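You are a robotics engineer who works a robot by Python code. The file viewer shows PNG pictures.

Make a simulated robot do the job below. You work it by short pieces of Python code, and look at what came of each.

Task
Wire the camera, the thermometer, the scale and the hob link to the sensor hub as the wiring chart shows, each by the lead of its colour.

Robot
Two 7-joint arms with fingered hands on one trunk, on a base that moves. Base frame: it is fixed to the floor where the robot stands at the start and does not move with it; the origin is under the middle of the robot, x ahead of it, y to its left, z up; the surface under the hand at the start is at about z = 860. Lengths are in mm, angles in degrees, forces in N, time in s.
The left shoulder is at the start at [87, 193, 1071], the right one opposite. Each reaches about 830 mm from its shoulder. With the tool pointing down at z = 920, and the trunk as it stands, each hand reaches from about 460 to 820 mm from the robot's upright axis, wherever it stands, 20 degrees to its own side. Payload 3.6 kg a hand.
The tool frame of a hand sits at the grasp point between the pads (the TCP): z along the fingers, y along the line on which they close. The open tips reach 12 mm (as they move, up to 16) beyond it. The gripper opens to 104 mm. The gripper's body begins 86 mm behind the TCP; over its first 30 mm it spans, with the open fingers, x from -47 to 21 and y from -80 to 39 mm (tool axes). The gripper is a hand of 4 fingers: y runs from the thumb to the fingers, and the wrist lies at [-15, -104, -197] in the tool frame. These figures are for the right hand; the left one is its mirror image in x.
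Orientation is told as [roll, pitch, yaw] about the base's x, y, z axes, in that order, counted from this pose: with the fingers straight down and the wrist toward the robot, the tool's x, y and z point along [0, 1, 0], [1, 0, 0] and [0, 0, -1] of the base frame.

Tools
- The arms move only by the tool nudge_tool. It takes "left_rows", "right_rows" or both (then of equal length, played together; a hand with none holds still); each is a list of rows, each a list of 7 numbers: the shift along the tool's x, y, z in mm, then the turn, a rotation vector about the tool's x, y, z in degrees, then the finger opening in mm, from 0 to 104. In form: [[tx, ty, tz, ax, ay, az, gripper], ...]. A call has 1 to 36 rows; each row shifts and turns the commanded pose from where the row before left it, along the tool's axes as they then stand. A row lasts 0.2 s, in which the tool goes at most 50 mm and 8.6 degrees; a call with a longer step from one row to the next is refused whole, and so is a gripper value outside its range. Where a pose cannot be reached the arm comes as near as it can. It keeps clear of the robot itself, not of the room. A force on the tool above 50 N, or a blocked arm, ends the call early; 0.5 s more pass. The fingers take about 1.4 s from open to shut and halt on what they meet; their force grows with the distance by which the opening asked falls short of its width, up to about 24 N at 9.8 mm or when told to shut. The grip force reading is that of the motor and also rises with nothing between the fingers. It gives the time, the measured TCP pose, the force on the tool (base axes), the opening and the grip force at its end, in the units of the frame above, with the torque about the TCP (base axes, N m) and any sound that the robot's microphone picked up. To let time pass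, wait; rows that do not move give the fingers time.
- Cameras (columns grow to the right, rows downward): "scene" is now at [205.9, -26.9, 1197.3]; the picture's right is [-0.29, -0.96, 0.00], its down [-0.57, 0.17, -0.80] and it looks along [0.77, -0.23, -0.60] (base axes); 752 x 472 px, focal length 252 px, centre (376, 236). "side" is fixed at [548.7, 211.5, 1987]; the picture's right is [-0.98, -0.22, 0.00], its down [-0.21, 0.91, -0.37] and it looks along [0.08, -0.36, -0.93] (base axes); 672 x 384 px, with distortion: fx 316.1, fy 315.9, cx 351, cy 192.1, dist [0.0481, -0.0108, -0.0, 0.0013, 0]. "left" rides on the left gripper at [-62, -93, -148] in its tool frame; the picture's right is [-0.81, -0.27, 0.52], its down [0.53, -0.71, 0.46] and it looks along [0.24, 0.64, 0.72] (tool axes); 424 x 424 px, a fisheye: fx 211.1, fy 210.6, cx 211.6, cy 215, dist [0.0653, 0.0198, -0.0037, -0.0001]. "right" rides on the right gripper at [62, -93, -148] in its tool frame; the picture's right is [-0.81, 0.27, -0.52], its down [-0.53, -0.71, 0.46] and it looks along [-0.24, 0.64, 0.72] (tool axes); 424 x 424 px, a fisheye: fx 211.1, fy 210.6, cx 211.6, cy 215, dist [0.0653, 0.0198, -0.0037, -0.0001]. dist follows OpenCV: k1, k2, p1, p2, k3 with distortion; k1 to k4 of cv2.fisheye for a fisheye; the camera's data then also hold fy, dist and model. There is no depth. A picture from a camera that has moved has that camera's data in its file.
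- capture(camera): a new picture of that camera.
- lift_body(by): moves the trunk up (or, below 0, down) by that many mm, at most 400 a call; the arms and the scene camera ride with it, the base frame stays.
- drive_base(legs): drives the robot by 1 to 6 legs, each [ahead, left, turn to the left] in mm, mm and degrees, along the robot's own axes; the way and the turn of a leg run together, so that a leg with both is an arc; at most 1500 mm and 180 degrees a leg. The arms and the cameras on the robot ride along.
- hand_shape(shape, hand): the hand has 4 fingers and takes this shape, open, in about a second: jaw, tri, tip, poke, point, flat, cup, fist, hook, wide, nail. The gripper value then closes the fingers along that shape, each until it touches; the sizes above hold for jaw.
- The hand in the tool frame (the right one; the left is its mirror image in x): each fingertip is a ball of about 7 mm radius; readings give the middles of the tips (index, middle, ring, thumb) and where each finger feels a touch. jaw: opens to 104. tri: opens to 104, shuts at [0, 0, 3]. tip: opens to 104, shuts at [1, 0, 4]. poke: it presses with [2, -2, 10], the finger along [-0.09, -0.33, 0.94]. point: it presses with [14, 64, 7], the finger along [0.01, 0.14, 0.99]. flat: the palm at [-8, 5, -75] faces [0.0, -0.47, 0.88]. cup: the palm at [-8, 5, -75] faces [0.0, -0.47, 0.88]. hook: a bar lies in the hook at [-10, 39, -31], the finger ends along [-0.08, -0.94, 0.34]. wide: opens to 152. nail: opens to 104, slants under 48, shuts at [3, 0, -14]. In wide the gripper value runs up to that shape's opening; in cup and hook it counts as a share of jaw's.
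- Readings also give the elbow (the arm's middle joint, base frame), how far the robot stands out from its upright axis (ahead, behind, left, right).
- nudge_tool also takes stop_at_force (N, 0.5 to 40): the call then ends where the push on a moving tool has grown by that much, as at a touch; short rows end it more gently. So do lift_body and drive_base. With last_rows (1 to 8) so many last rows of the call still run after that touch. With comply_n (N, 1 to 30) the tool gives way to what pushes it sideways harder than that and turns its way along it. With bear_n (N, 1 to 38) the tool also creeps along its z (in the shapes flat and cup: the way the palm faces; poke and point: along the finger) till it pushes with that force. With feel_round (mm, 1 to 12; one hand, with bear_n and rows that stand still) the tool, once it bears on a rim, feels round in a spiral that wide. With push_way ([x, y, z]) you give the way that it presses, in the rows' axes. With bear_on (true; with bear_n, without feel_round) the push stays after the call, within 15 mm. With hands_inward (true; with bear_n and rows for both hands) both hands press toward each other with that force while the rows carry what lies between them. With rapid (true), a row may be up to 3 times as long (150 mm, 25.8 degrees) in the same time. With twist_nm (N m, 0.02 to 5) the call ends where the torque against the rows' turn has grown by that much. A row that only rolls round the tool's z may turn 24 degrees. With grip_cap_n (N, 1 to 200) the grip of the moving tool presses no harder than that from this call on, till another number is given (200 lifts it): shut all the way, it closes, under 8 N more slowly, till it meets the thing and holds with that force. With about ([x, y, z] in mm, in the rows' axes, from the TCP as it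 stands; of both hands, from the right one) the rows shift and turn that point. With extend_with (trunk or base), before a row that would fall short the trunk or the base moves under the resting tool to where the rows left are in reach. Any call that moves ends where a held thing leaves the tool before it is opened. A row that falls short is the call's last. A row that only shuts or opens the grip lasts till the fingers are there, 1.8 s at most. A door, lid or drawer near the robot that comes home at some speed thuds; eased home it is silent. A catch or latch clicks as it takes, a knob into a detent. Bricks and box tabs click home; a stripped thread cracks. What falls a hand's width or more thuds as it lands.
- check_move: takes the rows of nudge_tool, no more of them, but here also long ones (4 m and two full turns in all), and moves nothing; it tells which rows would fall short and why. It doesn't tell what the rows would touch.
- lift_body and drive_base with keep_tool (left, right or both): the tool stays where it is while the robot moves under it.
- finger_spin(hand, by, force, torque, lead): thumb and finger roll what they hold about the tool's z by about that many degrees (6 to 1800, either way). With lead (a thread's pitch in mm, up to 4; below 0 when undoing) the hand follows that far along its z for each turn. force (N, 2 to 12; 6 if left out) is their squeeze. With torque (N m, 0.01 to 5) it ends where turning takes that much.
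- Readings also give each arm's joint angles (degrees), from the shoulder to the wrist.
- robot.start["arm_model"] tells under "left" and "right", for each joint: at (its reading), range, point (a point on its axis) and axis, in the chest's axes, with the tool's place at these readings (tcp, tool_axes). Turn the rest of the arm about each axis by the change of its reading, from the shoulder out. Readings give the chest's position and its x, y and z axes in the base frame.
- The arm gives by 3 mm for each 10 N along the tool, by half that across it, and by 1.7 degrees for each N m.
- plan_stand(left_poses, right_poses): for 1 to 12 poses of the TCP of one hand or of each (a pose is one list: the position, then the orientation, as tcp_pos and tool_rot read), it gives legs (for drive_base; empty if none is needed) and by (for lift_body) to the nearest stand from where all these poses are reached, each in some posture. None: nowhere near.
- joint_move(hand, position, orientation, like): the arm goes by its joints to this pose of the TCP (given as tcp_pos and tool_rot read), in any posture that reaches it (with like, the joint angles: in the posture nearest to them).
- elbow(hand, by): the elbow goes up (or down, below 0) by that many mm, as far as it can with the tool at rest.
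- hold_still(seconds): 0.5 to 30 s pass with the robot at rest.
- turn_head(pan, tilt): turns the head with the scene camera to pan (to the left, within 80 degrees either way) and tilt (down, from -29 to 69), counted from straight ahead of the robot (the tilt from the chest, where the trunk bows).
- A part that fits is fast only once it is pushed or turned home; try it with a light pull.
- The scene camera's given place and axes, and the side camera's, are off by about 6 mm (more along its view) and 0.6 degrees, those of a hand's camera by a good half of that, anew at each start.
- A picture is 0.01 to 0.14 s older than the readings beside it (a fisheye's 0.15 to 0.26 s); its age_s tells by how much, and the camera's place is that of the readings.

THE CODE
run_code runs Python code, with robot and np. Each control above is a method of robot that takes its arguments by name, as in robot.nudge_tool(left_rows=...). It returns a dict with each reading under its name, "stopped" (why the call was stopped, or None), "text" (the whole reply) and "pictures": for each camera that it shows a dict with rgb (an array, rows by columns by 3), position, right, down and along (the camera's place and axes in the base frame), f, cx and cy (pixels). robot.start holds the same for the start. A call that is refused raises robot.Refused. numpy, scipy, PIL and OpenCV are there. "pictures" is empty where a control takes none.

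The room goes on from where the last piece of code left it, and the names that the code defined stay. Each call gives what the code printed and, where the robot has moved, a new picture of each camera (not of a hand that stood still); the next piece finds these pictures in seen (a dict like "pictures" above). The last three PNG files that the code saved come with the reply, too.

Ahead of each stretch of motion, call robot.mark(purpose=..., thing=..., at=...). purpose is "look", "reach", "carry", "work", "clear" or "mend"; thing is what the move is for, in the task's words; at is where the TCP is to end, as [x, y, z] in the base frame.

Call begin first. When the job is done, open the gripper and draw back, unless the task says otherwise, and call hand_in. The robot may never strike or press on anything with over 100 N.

Request:
begin()

```text
The code runs in /workdir/runs/start0.
time: 0.0
left_tcp_pos: [456.4, 39.7, 1201.3]
left_tool_rot: [0.0, -0.1, -0.1]
left_wrist_force: [0.5, -0.8, -0.1]
left_wrist_torque: [-0.01, 0.0, 0.01]
left_width: 103.4
left_grip_force: 0.0
left_shape: jaw
left_fingertips: [[-6.0, 57.9, 3.1], [11.1, 59.4, 3.8], [27.6, 59.8, -0.6], [-0.1, -58.8, 1.7]]
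left_joint angles: [155.1, 23.1, -62.8, 95.9, 86.5, -115.2, 70.7]
left_elbow: [336.6, 292.3, 1236.0]
right_tcp_pos: [412.4, -338.2, 1154.9]
right_tool_rot: [0.0, 0.0, 0.0]
right_wrist_force: [0.0, -0.2, 0.0]
right_wrist_torque: [0.01, 0.02, 0.0]
right_width: 103.8
right_grip_force: 0.0
right_shape: jaw
right_fingertips: [[5.4, 57.6, 3.6], [-11.4, 59.1, 4.8], [-28.1, 58.5, 0.0], [0.6, -59.6, 2.1]]
right_joint angles: [45.1, 112.9, 29.6, 110.3, 109.7, -84.4, 30.2]
right_elbow: [87.6, -472.7, 1208.3]
trunk travel left (down, up): [-300.0, 236.0]
robot x, y, heading: [-0.9, 0.6, 0.1]
stands out: [534.0, 284.0, 364.0, 550.0]
chest position: [70.2, 0.2, 1081.6]
chest axes: [[0.8266, 0.0, -0.5628], [0.0, 1.0, 0.0], [0.5628, 0.0, 0.8266]]
head pan, tilt: [-17.0, 36.6]
at 0 s; pictures: scene, right, left, side
```

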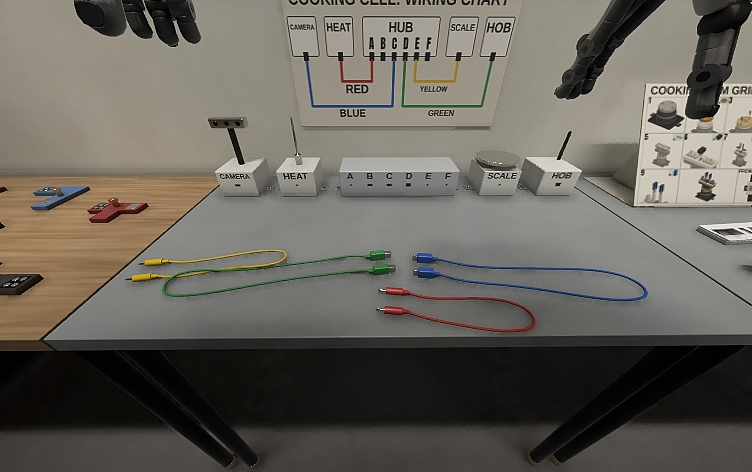

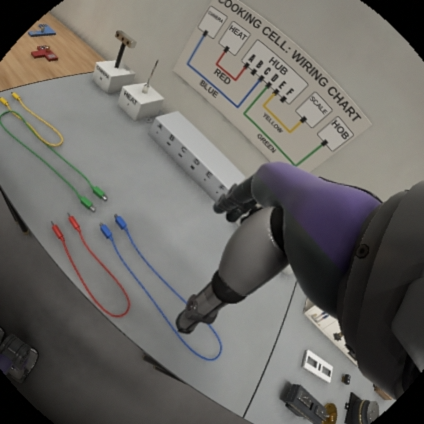

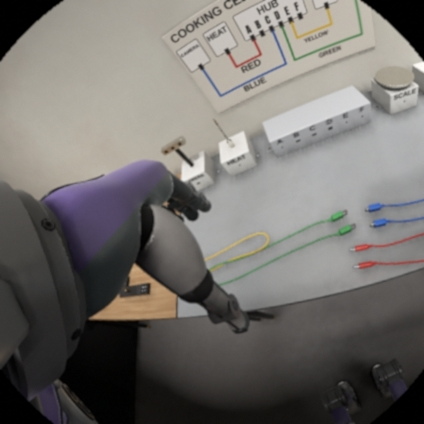

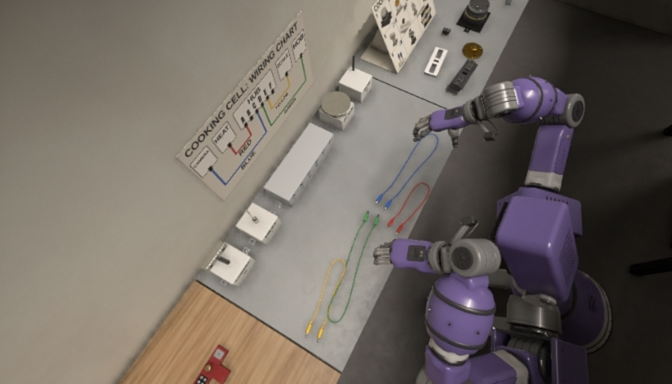

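```python
import numpy as np, cv2, json
from PIL import Image
S=robot.start
print([k for k in S.keys()])
for k,v in S['pictures'].items():
    print(k,{a:(b if a!='rgb' else b.shape) for a,b in v.items()})
print(S['arm_model'])
def crop(img,box,sc,name):
    im=Image.fromarray(np.asarray(img,np.uint8)).crop(box)
    im=im.resize((int(im.width*sc),int(im.height*sc)),Image.BICUBIC); im.save(name); return im
P=S['pictures']
crop(P['scene']['rgb'],(200,0,600,210),4,'a.png')
crop(P['scene']['rgb'],(110,230,460,340),4.5,'b.png')
crop(P['side']['rgb'],(170,0,480,360),4,'c.png')
```

```text
['stopped', 'text', 'time', 'left_tcp_pos', 'left_tool_rot', 'left_wrist_force', 'left_wrist_torque', 'left_width', 'left_grip_force', 'left_shape', 'left_fingertips', 'left_joint angles', 'left_elbow', 'right_tcp_pos', 'right_tool_rot', 'right_wrist_force', 'right_wrist_torque', 'right_width', 'right_grip_force', 'right_shape', 'right_fingertips', 'right_joint angles', 'right_elbow', 'trunk travel left (down, up)', 'robot x, y, heading', 'stands out', 'chest position', 'chest axes', 'head pan, tilt', 'pictures', 'arm_model']
scene {'position': array([ 205.9,  -26.9, 1197.3]), 'right': array([-0.2927, -0.9562,  0.    ]), 'down': array([-0.57  ,  0.1745, -0.8029]), 'along': array([ 0.7678, -0.235 , -0.5961]), 'f': 252.5, 'cx': 376.0, 'cy': 236.0, 'age_s': 0.135, 'rgb': (472, 752, 3)}
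right {'position': array([ 319.6, -276.9, 1301.3]), 'right': array([ 0.2759, -0.8104,  0.5169]), 'down': array([-0.7135, -0.533 , -0.4548]), 'along': array([ 0.6441, -0.2434, -0.7252]), 'f': 211.1, 'cx': 211.6, 'cy': 215.0, 'fy': 210.6, 'dist': array([ 0.0653,  0.0198, -0.0037, -0.0001]), 'model': 'fisheye', 'age_s': 0.188, 'rgb': (424, 424, 3)}
left {'position': array([ 366.2,  -22.8, 1350.3]), 'right': array([-0.2725, -0.8121, -0.5159]), 'down': array([-0.7142,  0.53  , -0.4572]), 'along': array([ 0.6448,  0.2439, -0.7244]), 'f': 211.1, 'cx': 211.6, 'cy': 215.0, 'fy': 210.6, 'dist': array([ 0.0653,  0.0198, -0.0037, -0.0001]), 'model': 'fisheye', 'age_s': 0.21, 'rgb': (424, 424, 3)}
side {'position': array([ 548.7,  211.5, 1987. ]), 'right': array([-0.9752, -0.2214,  0.    ]), 'down': array([-0.2055,  0.9052, -0.3721]), 'along': array([ 0.0824, -0.3629, -0.9282]), 'f': 316.1, 'cx': 351.0, 'cy': 192.1, 'fy': 315.9, 'dist': array([ 0.0481, -0.0108, -0.    ,  0.0013,  0.    ]), 'model': 'radial', 'age_s': 0.136, 'rgb': (384, 672, 3)}
{'left': {'at': [155.11, 23.09, -62.8, 95.87, 86.52, -115.17, 70.68], 'range': [[-66.0, 170.0], [-23.0, 147.0], [-147.0, 147.0], [2.0, 144.0], [-164.0, 164.0], [-115.0, 115.0], [-172.0, 172.0]], 'point': [[20.0, 124.6, 0.0], [20.0, 192.6, 0.0], [56.2, 229.3, 78.1], [133.0, 291.1, 275.2], [115.2, 221.3, 339.7], [55.3, 54.1, 422.1], [107.3, 54.1, 404.4]], 'axis': [[0.0, -1.0, 0.0], [-0.9071, 0.0, 0.4209], [-0.3871, -0.3922, -0.8345], [0.8822, -0.4205, -0.2117], [0.3061, 0.854, -0.4208], [-0.3034, -0.3314, -0.8933], [-0.9469, -0.0001, 0.3217]], 'slides': [False, False, False, False, False, False, False], 'tcp': [252.6, 39.1, 317.8], 'tool_axes': [[-0.0003, 1.0, -0.0006], [0.8267, 0.0006, 0.5626], [0.5626, -0.0003, -0.8267]]}, 'right': {'at': [45.05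, 112.92, 29.64, 110.27, 109.74, -84.4, 30.18], 'range': [[-66.0, 170.0], [-23.0, 147.0], [-147.0, 147.0], [2.0, 144.0], [-164.0, 164.0], [-115.0, 115.0], [-172.0, 172.0]], 'point': [[20.0, -124.6, 0.0], [20.0, -192.6, 0.0], [-5.8, -278.8, 25.8], [-57.5, -474.4, 113.2], [-28.1, -451.6, 202.4], [44.2, -353.7, 355.8], [96.3, -353.7, 338.2]], 'axis': [[0.0, -1.0, 0.0], [-0.7064, 0.0, -0.7078], [-0.2757, -0.921, 0.2751], [-0.916, 0.3385, 0.2154], [0.369, 0.4997, 0.7837], [0.161, -0.8648, 0.4757], [0.947, -0.0004, -0.3212]], 'slides': [False, False, False, False, False, False, False], 'tcp': [241.6, -338.8, 251.6], 'tool_axes': [[0.0005, 1.0, 0.0004], [0.8264, -0.0007, 0.563], [0.563, 0.0, -0.8264]]}}
at 0 s; pictures: a.png, b.png, c.png
```

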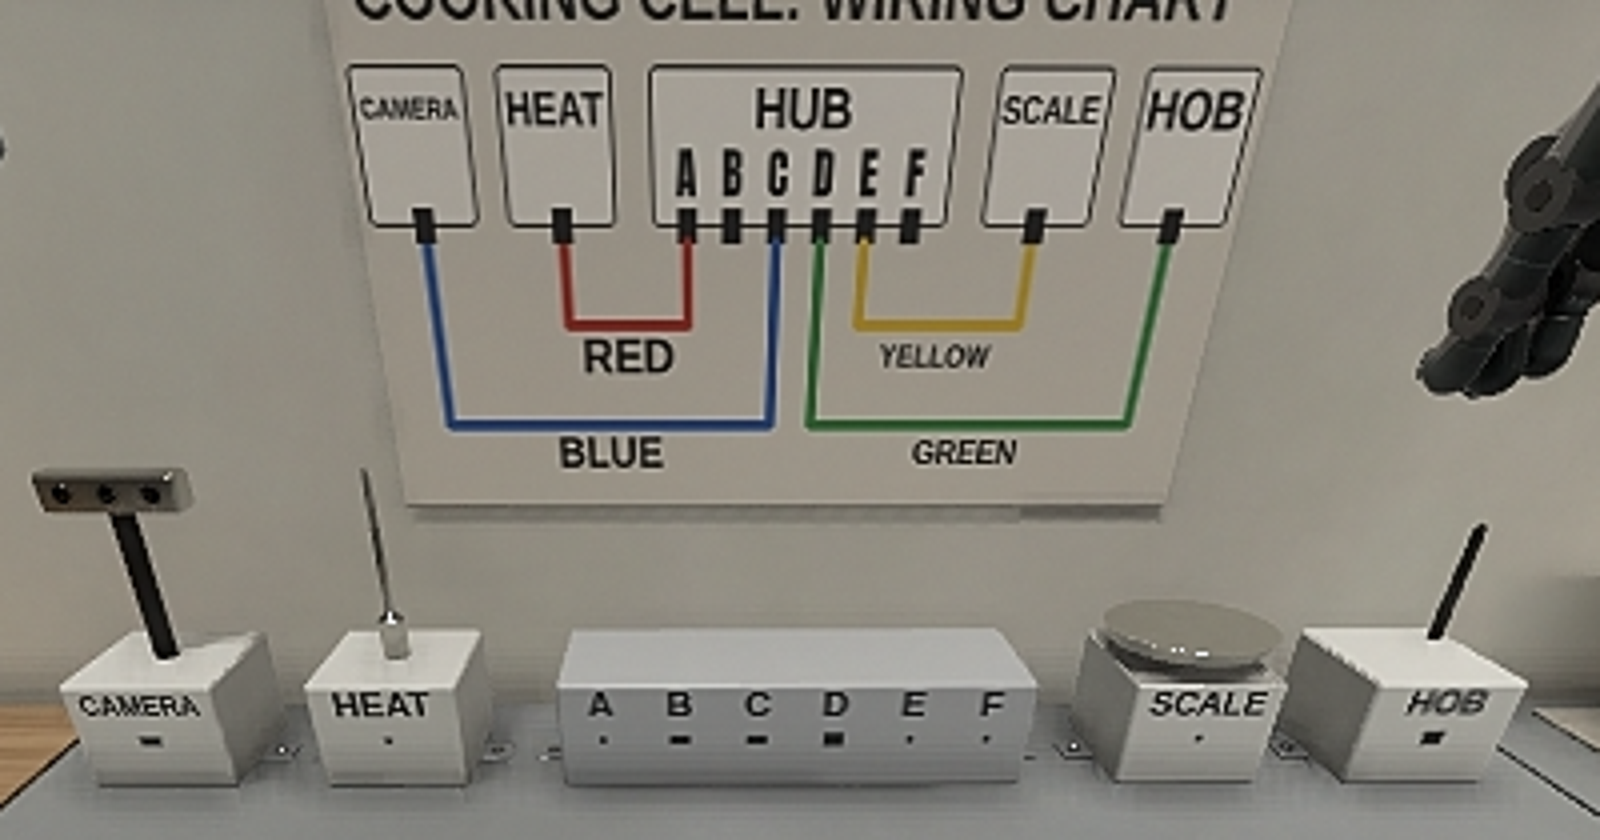

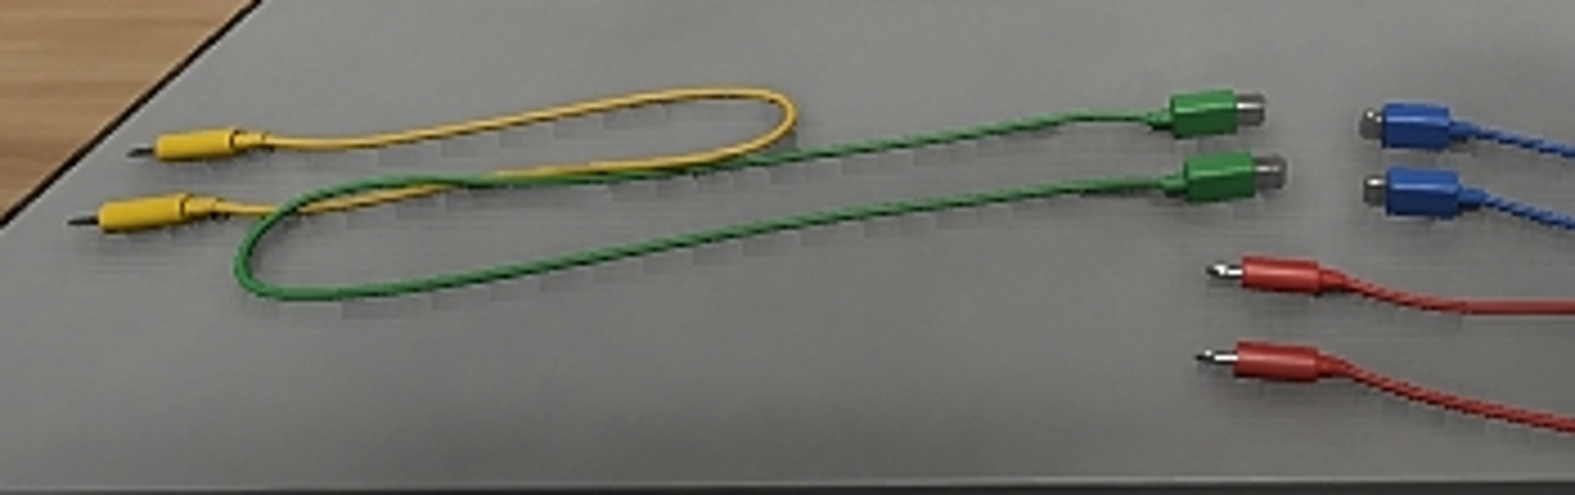

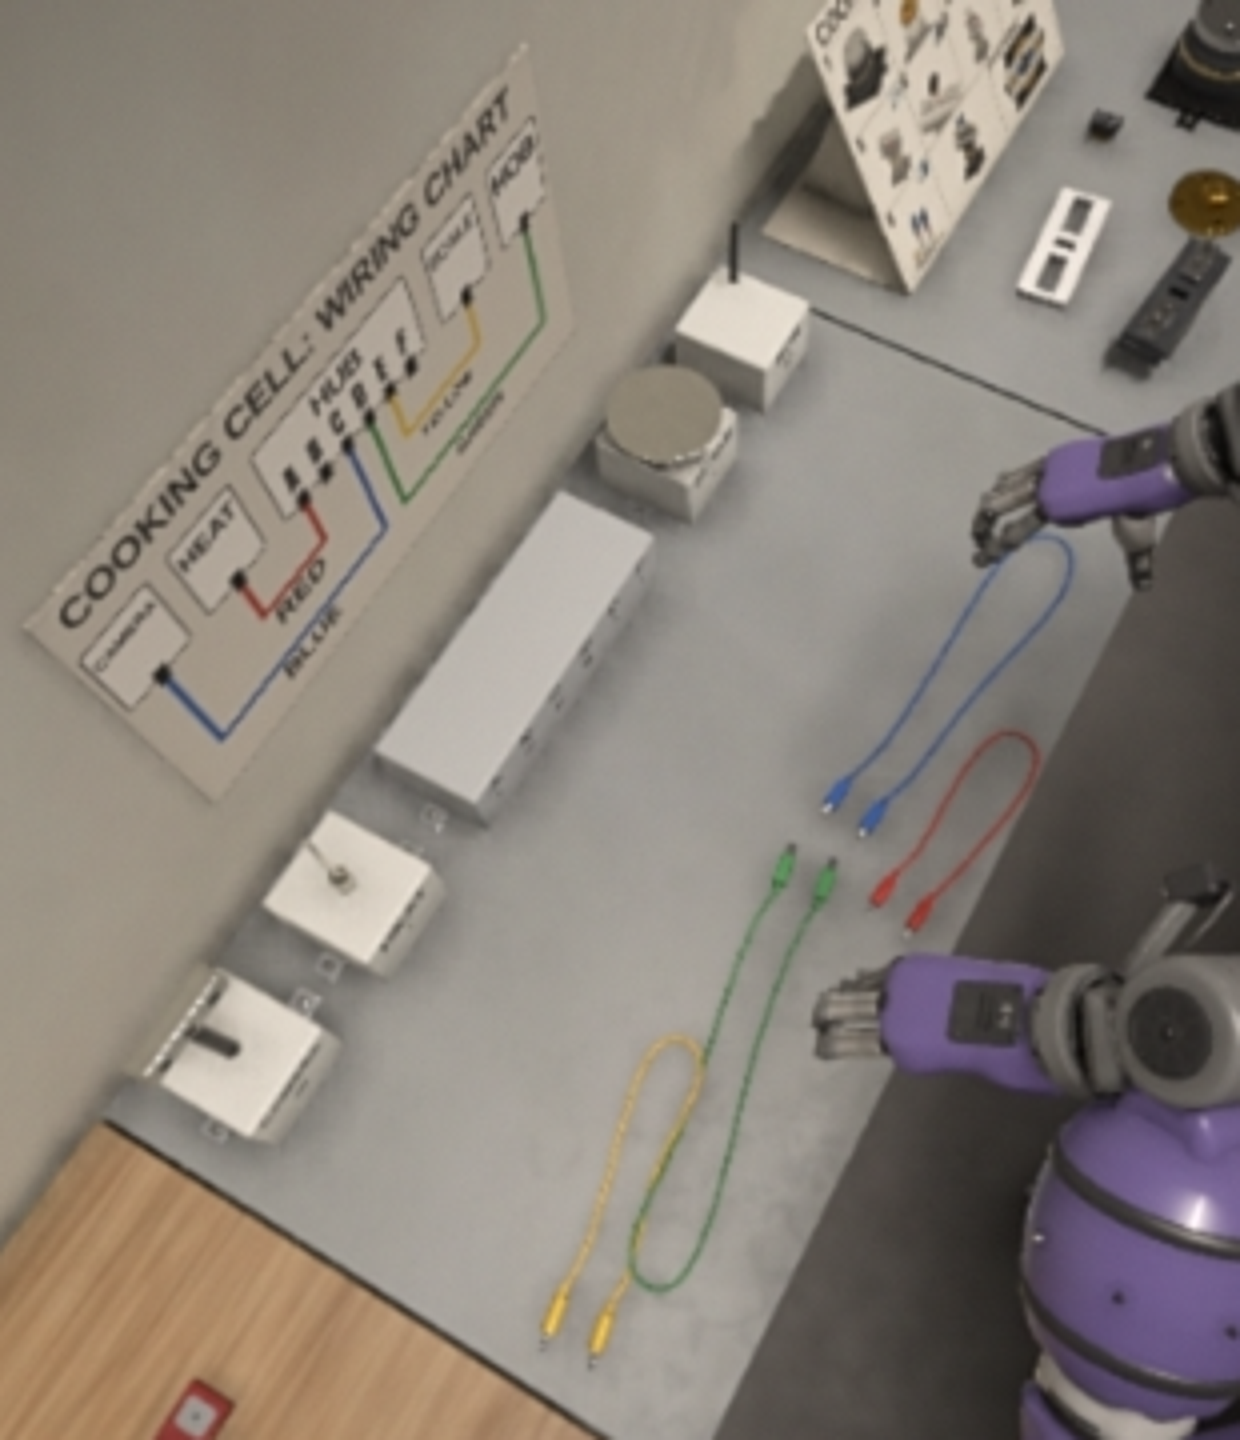

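```python
from scipy.spatial.transform import Rotation as Rot
from scipy.optimize import least_squares
np.set_printoptions(precision=2,suppress=True,linewidth=160)
def camR(c):
    M=np.array([c['right'],c['down'],c['along']],float)
    U,_,Vt=np.linalg.svd(M); return U@Vt
def KD(c):
    K=np.array([[c['f'],0,c['cx']],[0,c.get('fy',c['f']),c['cy']],[0,0,1.]])
    return K,np.array(c.get('dist',[0,0,0,0,0]),float)
def proj(c,X):
    X=np.atleast_2d(np.array(X,float)); Q=(X-c['position'])@camR(c).T
    K,D=KD(c)
    if c.get('model')=='fisheye':
        r=np.hypot(Q[:,0],Q[:,1]); th=np.arctan2(r,Q[:,2])
        td=th*(1+D[0]*th**2+D[1]*th**4+D[2]*th**6+D[3]*th**8)
        s=td/np.maximum(r,1e-9)
        return np.c_[K[0,0]*Q[:,0]*s+K[0,2],K[1,1]*Q[:,1]*s+K[1,2]]
    p,_=cv2.projectPoints(Q.reshape(-1,1,3),np.zeros(3),np.zeros(3),K,D); return p.reshape(-1,2)
def ray(c,uv):
    K,D=KD(c); uv=np.array(uv,float)
    if c.get('model')=='fisheye':
        x=(uv[0]-K[0,2])/K[0,0]; y=(uv[1]-K[1,2])/K[1,1]; td=np.hypot(x,y); th=td
        for i in range(30):
            th=td/(1+D[0]*th**2+D[1]*th**4+D[2]*th**6+D[3]*th**8)
        d=np.array([x/max(td,1e-9)*np.sin(th),y/max(td,1e-9)*np.sin(th),np.cos(th)])
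    else:
        p=cv2.undistortPoints(uv.reshape(1,1,2),K,D).ravel(); d=np.array([p[0],p[1],1])
    d=camR(c).T@d; return d/np.linalg.norm(d)
def onz(c,uv,z):
    d=ray(c,uv); return c['position']+d*(z-c['position'][2])/d[2]
def onplane(c,uv,p0,n):
    d=ray(c,uv); return c['position']+d*((np.array(p0)-c['position'])@n)/(d@n)
def tri(obs):
    A=np.zeros((3,3));b=np.zeros(3)
    for c,uv in obs:
        d=ray(c,uv); M=np.eye(3)-np.outer(d,d); A+=M; b+=M@c['position']
    X=np.linalg.solve(A,b)
    return X,[np.round(proj(c,X)[0]-np.array(uv),1) for c,uv in obs]
def cap(name,n=1):
    ims=[]
    for i in range(n):
        r=robot.capture(camera=name); c=r['pictures'][name]; ims.append(c['rgb'].astype(np.float32))
    c=dict(c); c['rgb']=np.mean(ims,0); return c
import time
t=time.time()
C0={k:cap(k,8) for k in ['scene','side','left','right']}
print(time.time()-t)
from PIL import ImageDraw
def zoom(c,box,sc,name=None,pts=None,grid=10,gain=1.0,gamma=1.0):
    a=np.asarray(c['rgb'] if isinstance(c,dict) else c,np.float32)
    a=255*np.clip(a*gain/255,0,1)**gamma
    x0,y0,x1,y1=[int(v) for v in box]
    M=np.array([[1/sc,0,x0+0.5/sc-0.5],[0,1/sc,y0+0.5/sc-0.5]])
    o=cv2.warpAffine(a,M,(int((x1-x0)*sc),int((y1-y0)*sc)),flags=cv2.INTER_CUBIC|cv2.WARP_INVERSE_MAP)
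    im=Image.fromarray(np.clip(o,0,255).astype(np.uint8)); d=ImageDraw.Draw(im)
    f=lambda u,v:((u-x0+0.5)*sc-0.5,(v-y0+0.5)*sc-0.5)
    if grid:
        for u in range((x0//grid+1)*grid,x1,grid):
            X,_=f(u,0); d.line([(X,0),(X,8)],fill=(255,0,255)); d.text((X+2,8),str(u),fill=(255,0,255))
        for v in range((y0//grid+1)*grid,y1,grid):
            _,Y=f(0,v); d.line([(0,Y),(8,Y)],fill=(255,0,255)); d.text((10,Y-5),str(v),fill=(255,0,255))
    if pts is not None:
        for u,v in np.atleast_2d(pts):
            X,Y=f(u,v); d.line([(X-5,Y),(X+5,Y)],fill=(0,255,255)); d.line([(X,Y-5),(X,Y+5)],fill=(0,255,255))
    if name: im.save(name)
    return im
zoom(C0['scene'],(360,240,450,325),14,'a.png',gain=1.4)
zoom(C0['scene'],(210,150,400,205),8,'b.png',gain=1.3)
zoom(C0['scene'],(395,150,595,205),8,'c.png',gain=1.3)
```

```text
11.824612379074097
at 0 s; pictures: a.png, b.png, c.png
```

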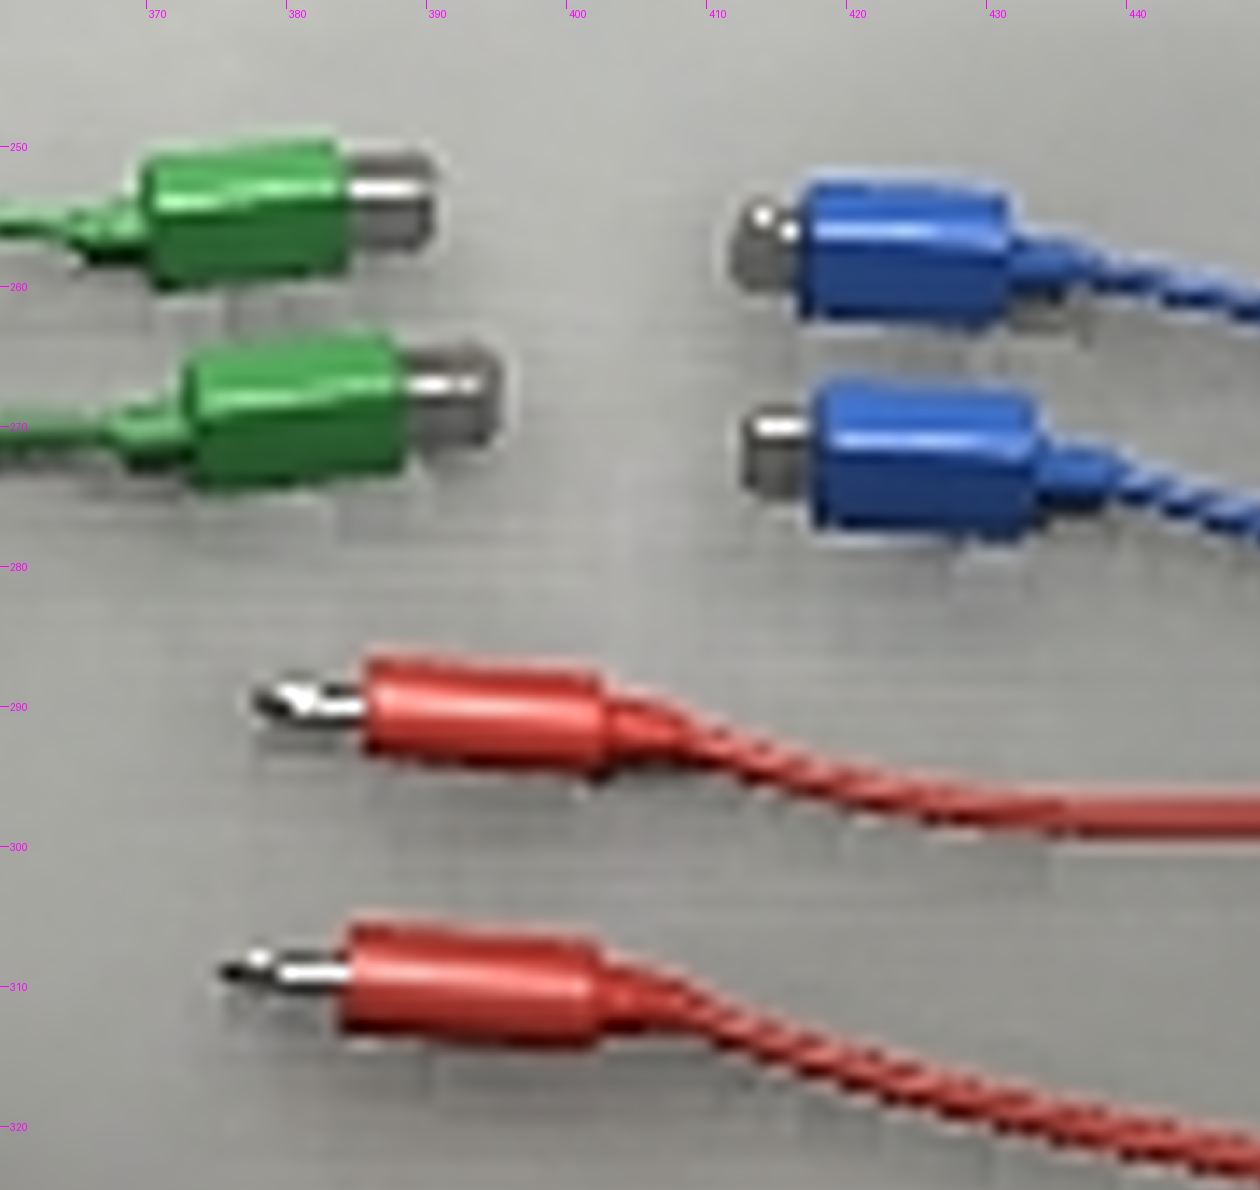

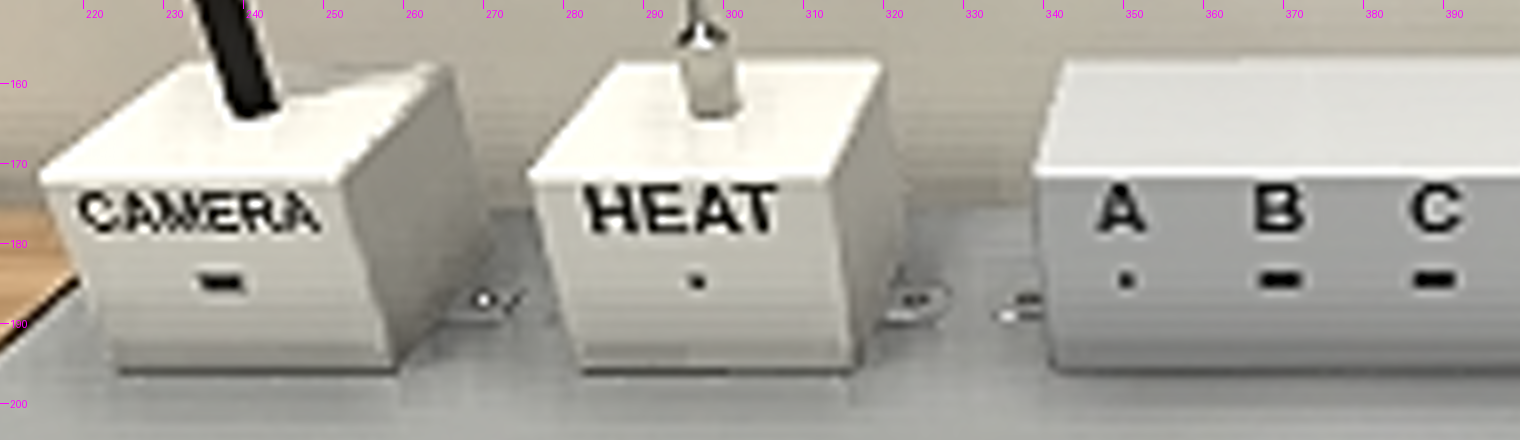

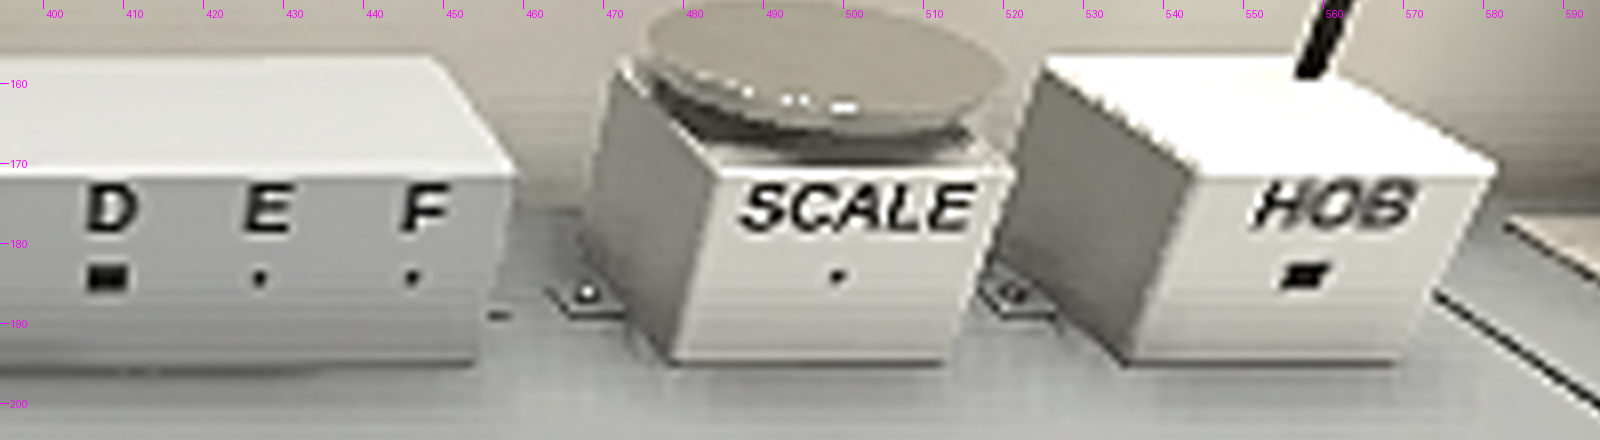

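```python
zoom(C0['left'],(160,50,424,200),6,'a.png',gain=1.2)
zoom(C0['right'],(80,40,260,220),7,'b.png',gain=1.2)
zoom(C0['side'],(190,50,390,300),6,'c.png',gain=1.2)
```

```text
at 0 s; pictures: a.png, b.png, c.png
```

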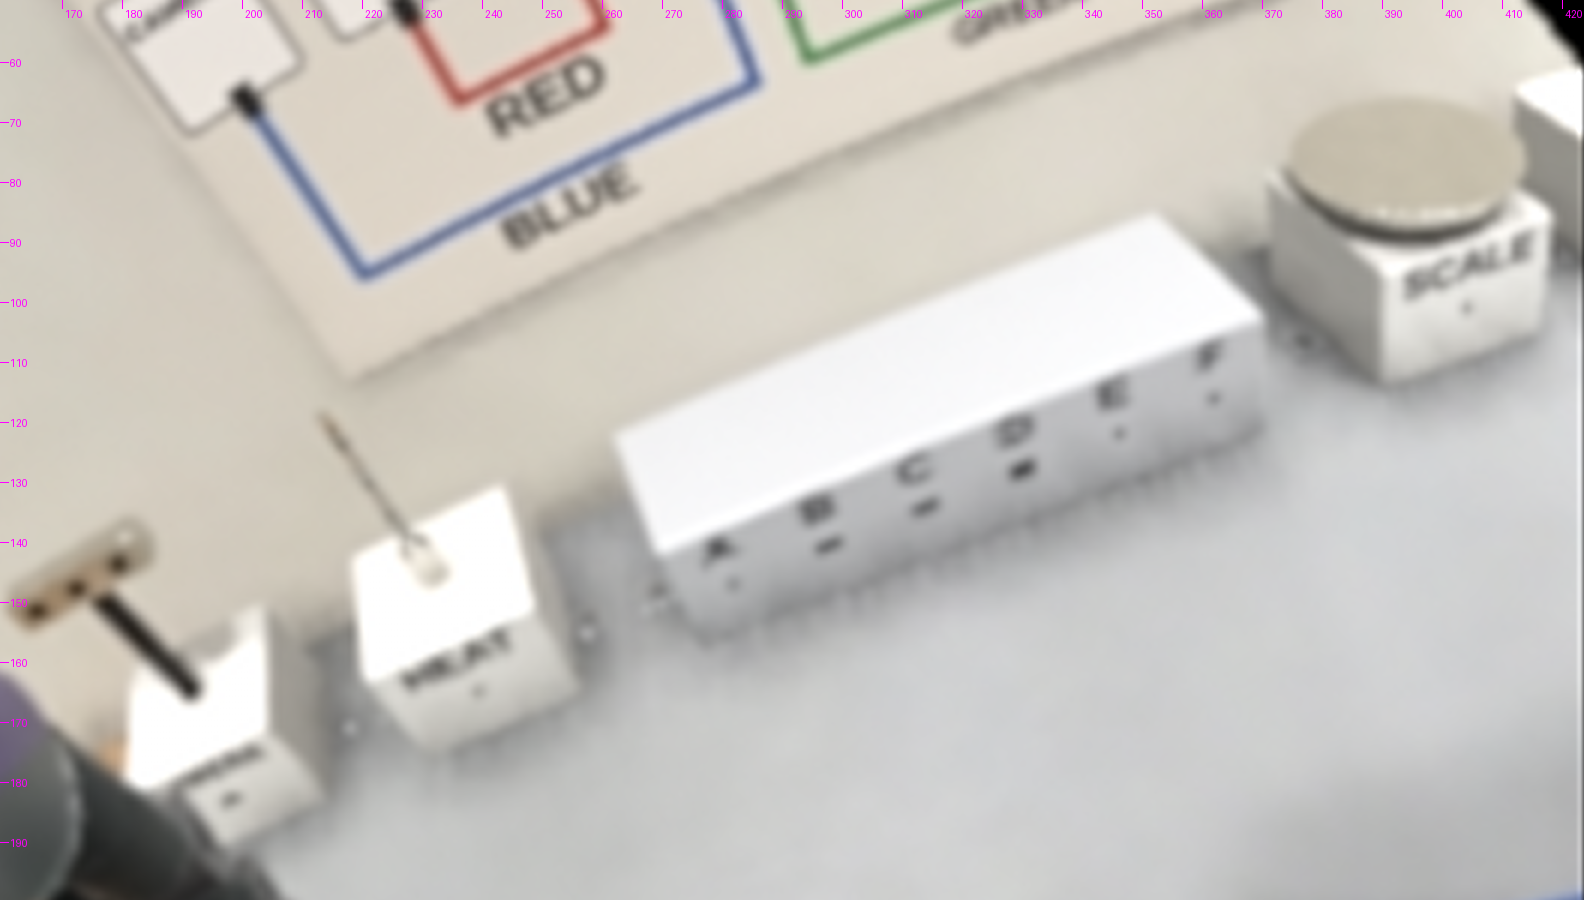

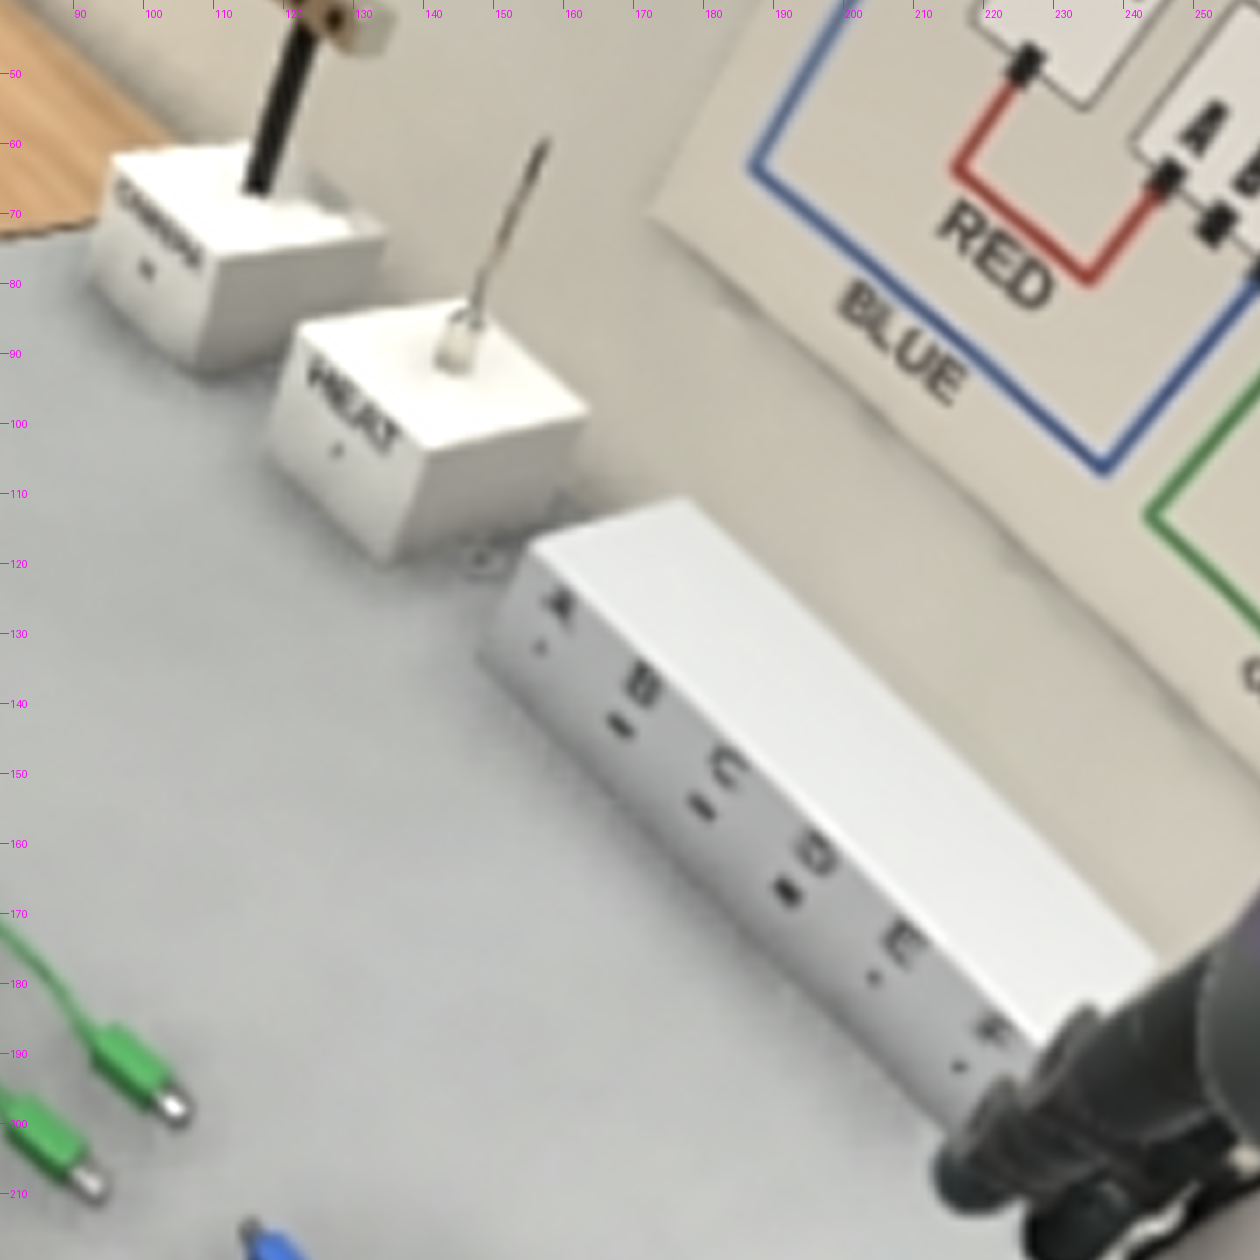

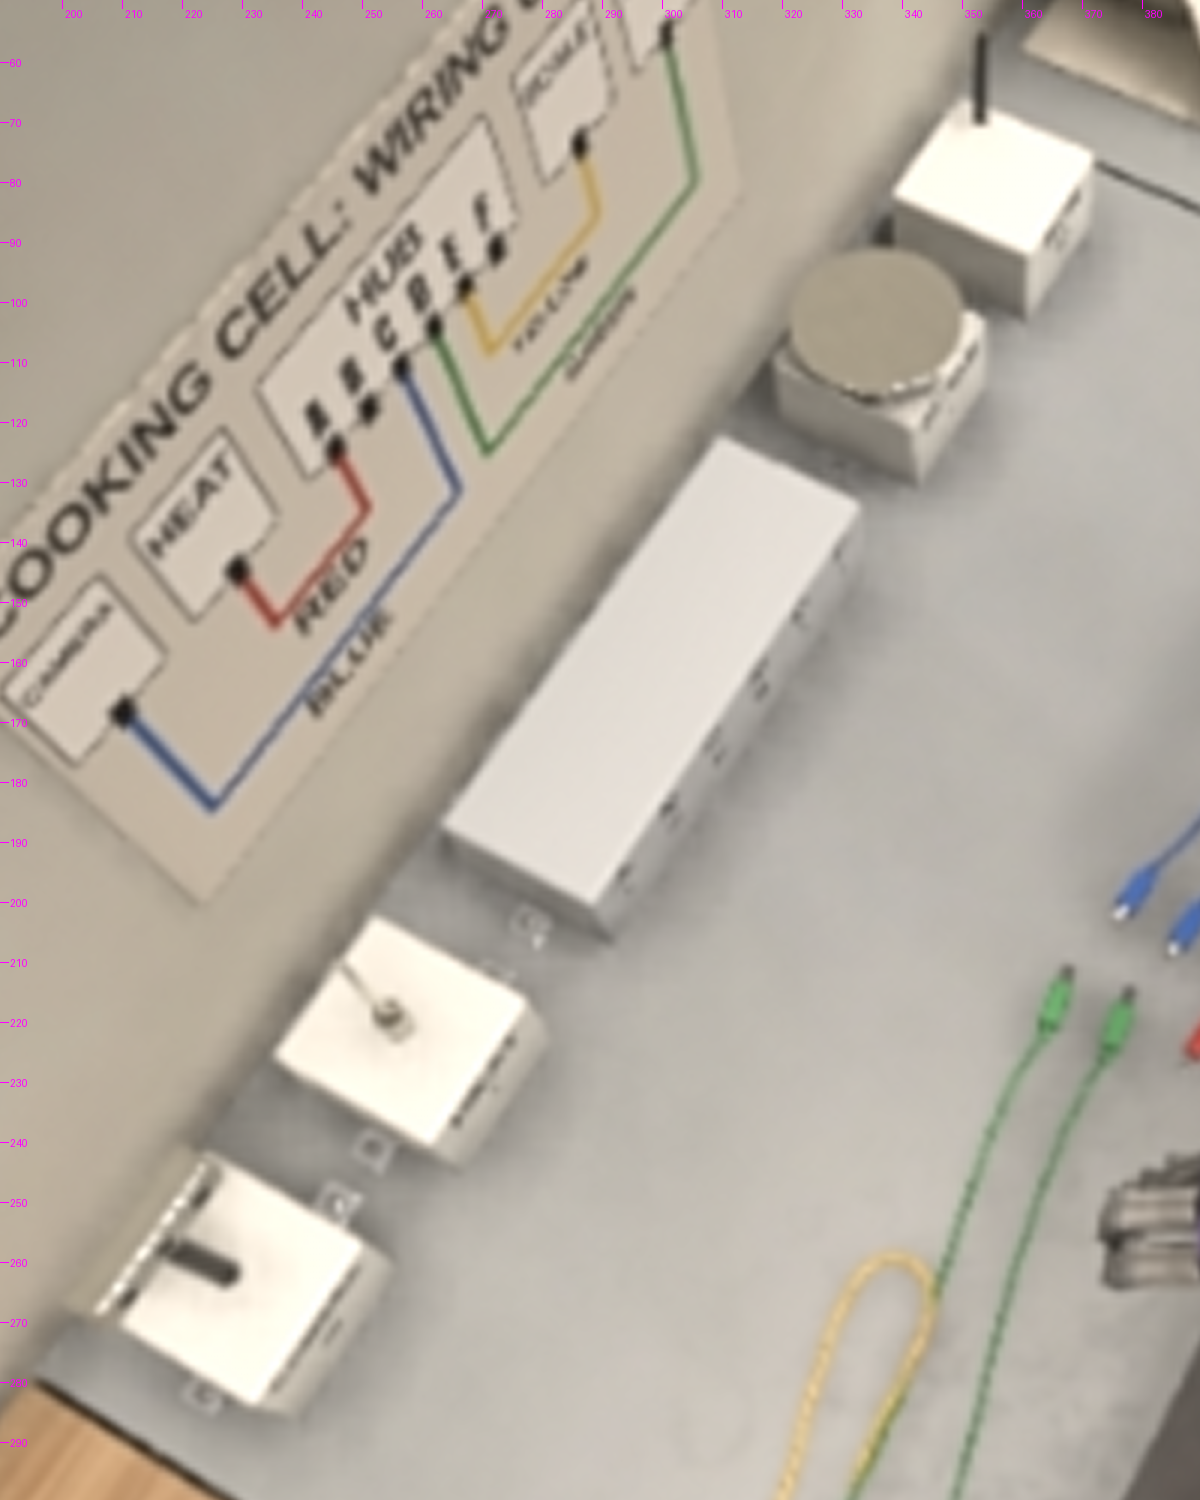

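```python
zoom(C0['left'],(320,190,400,280),13,'a.png',gain=1.3)
zoom(C0['right'],(45,175,135,250),14,'b.png',gain=1.3)
zoom(C0['side'],(350,185,415,245),16,'c.png',gain=1.3)
```

```text
at 0 s; pictures: a.png, b.png, c.png
```

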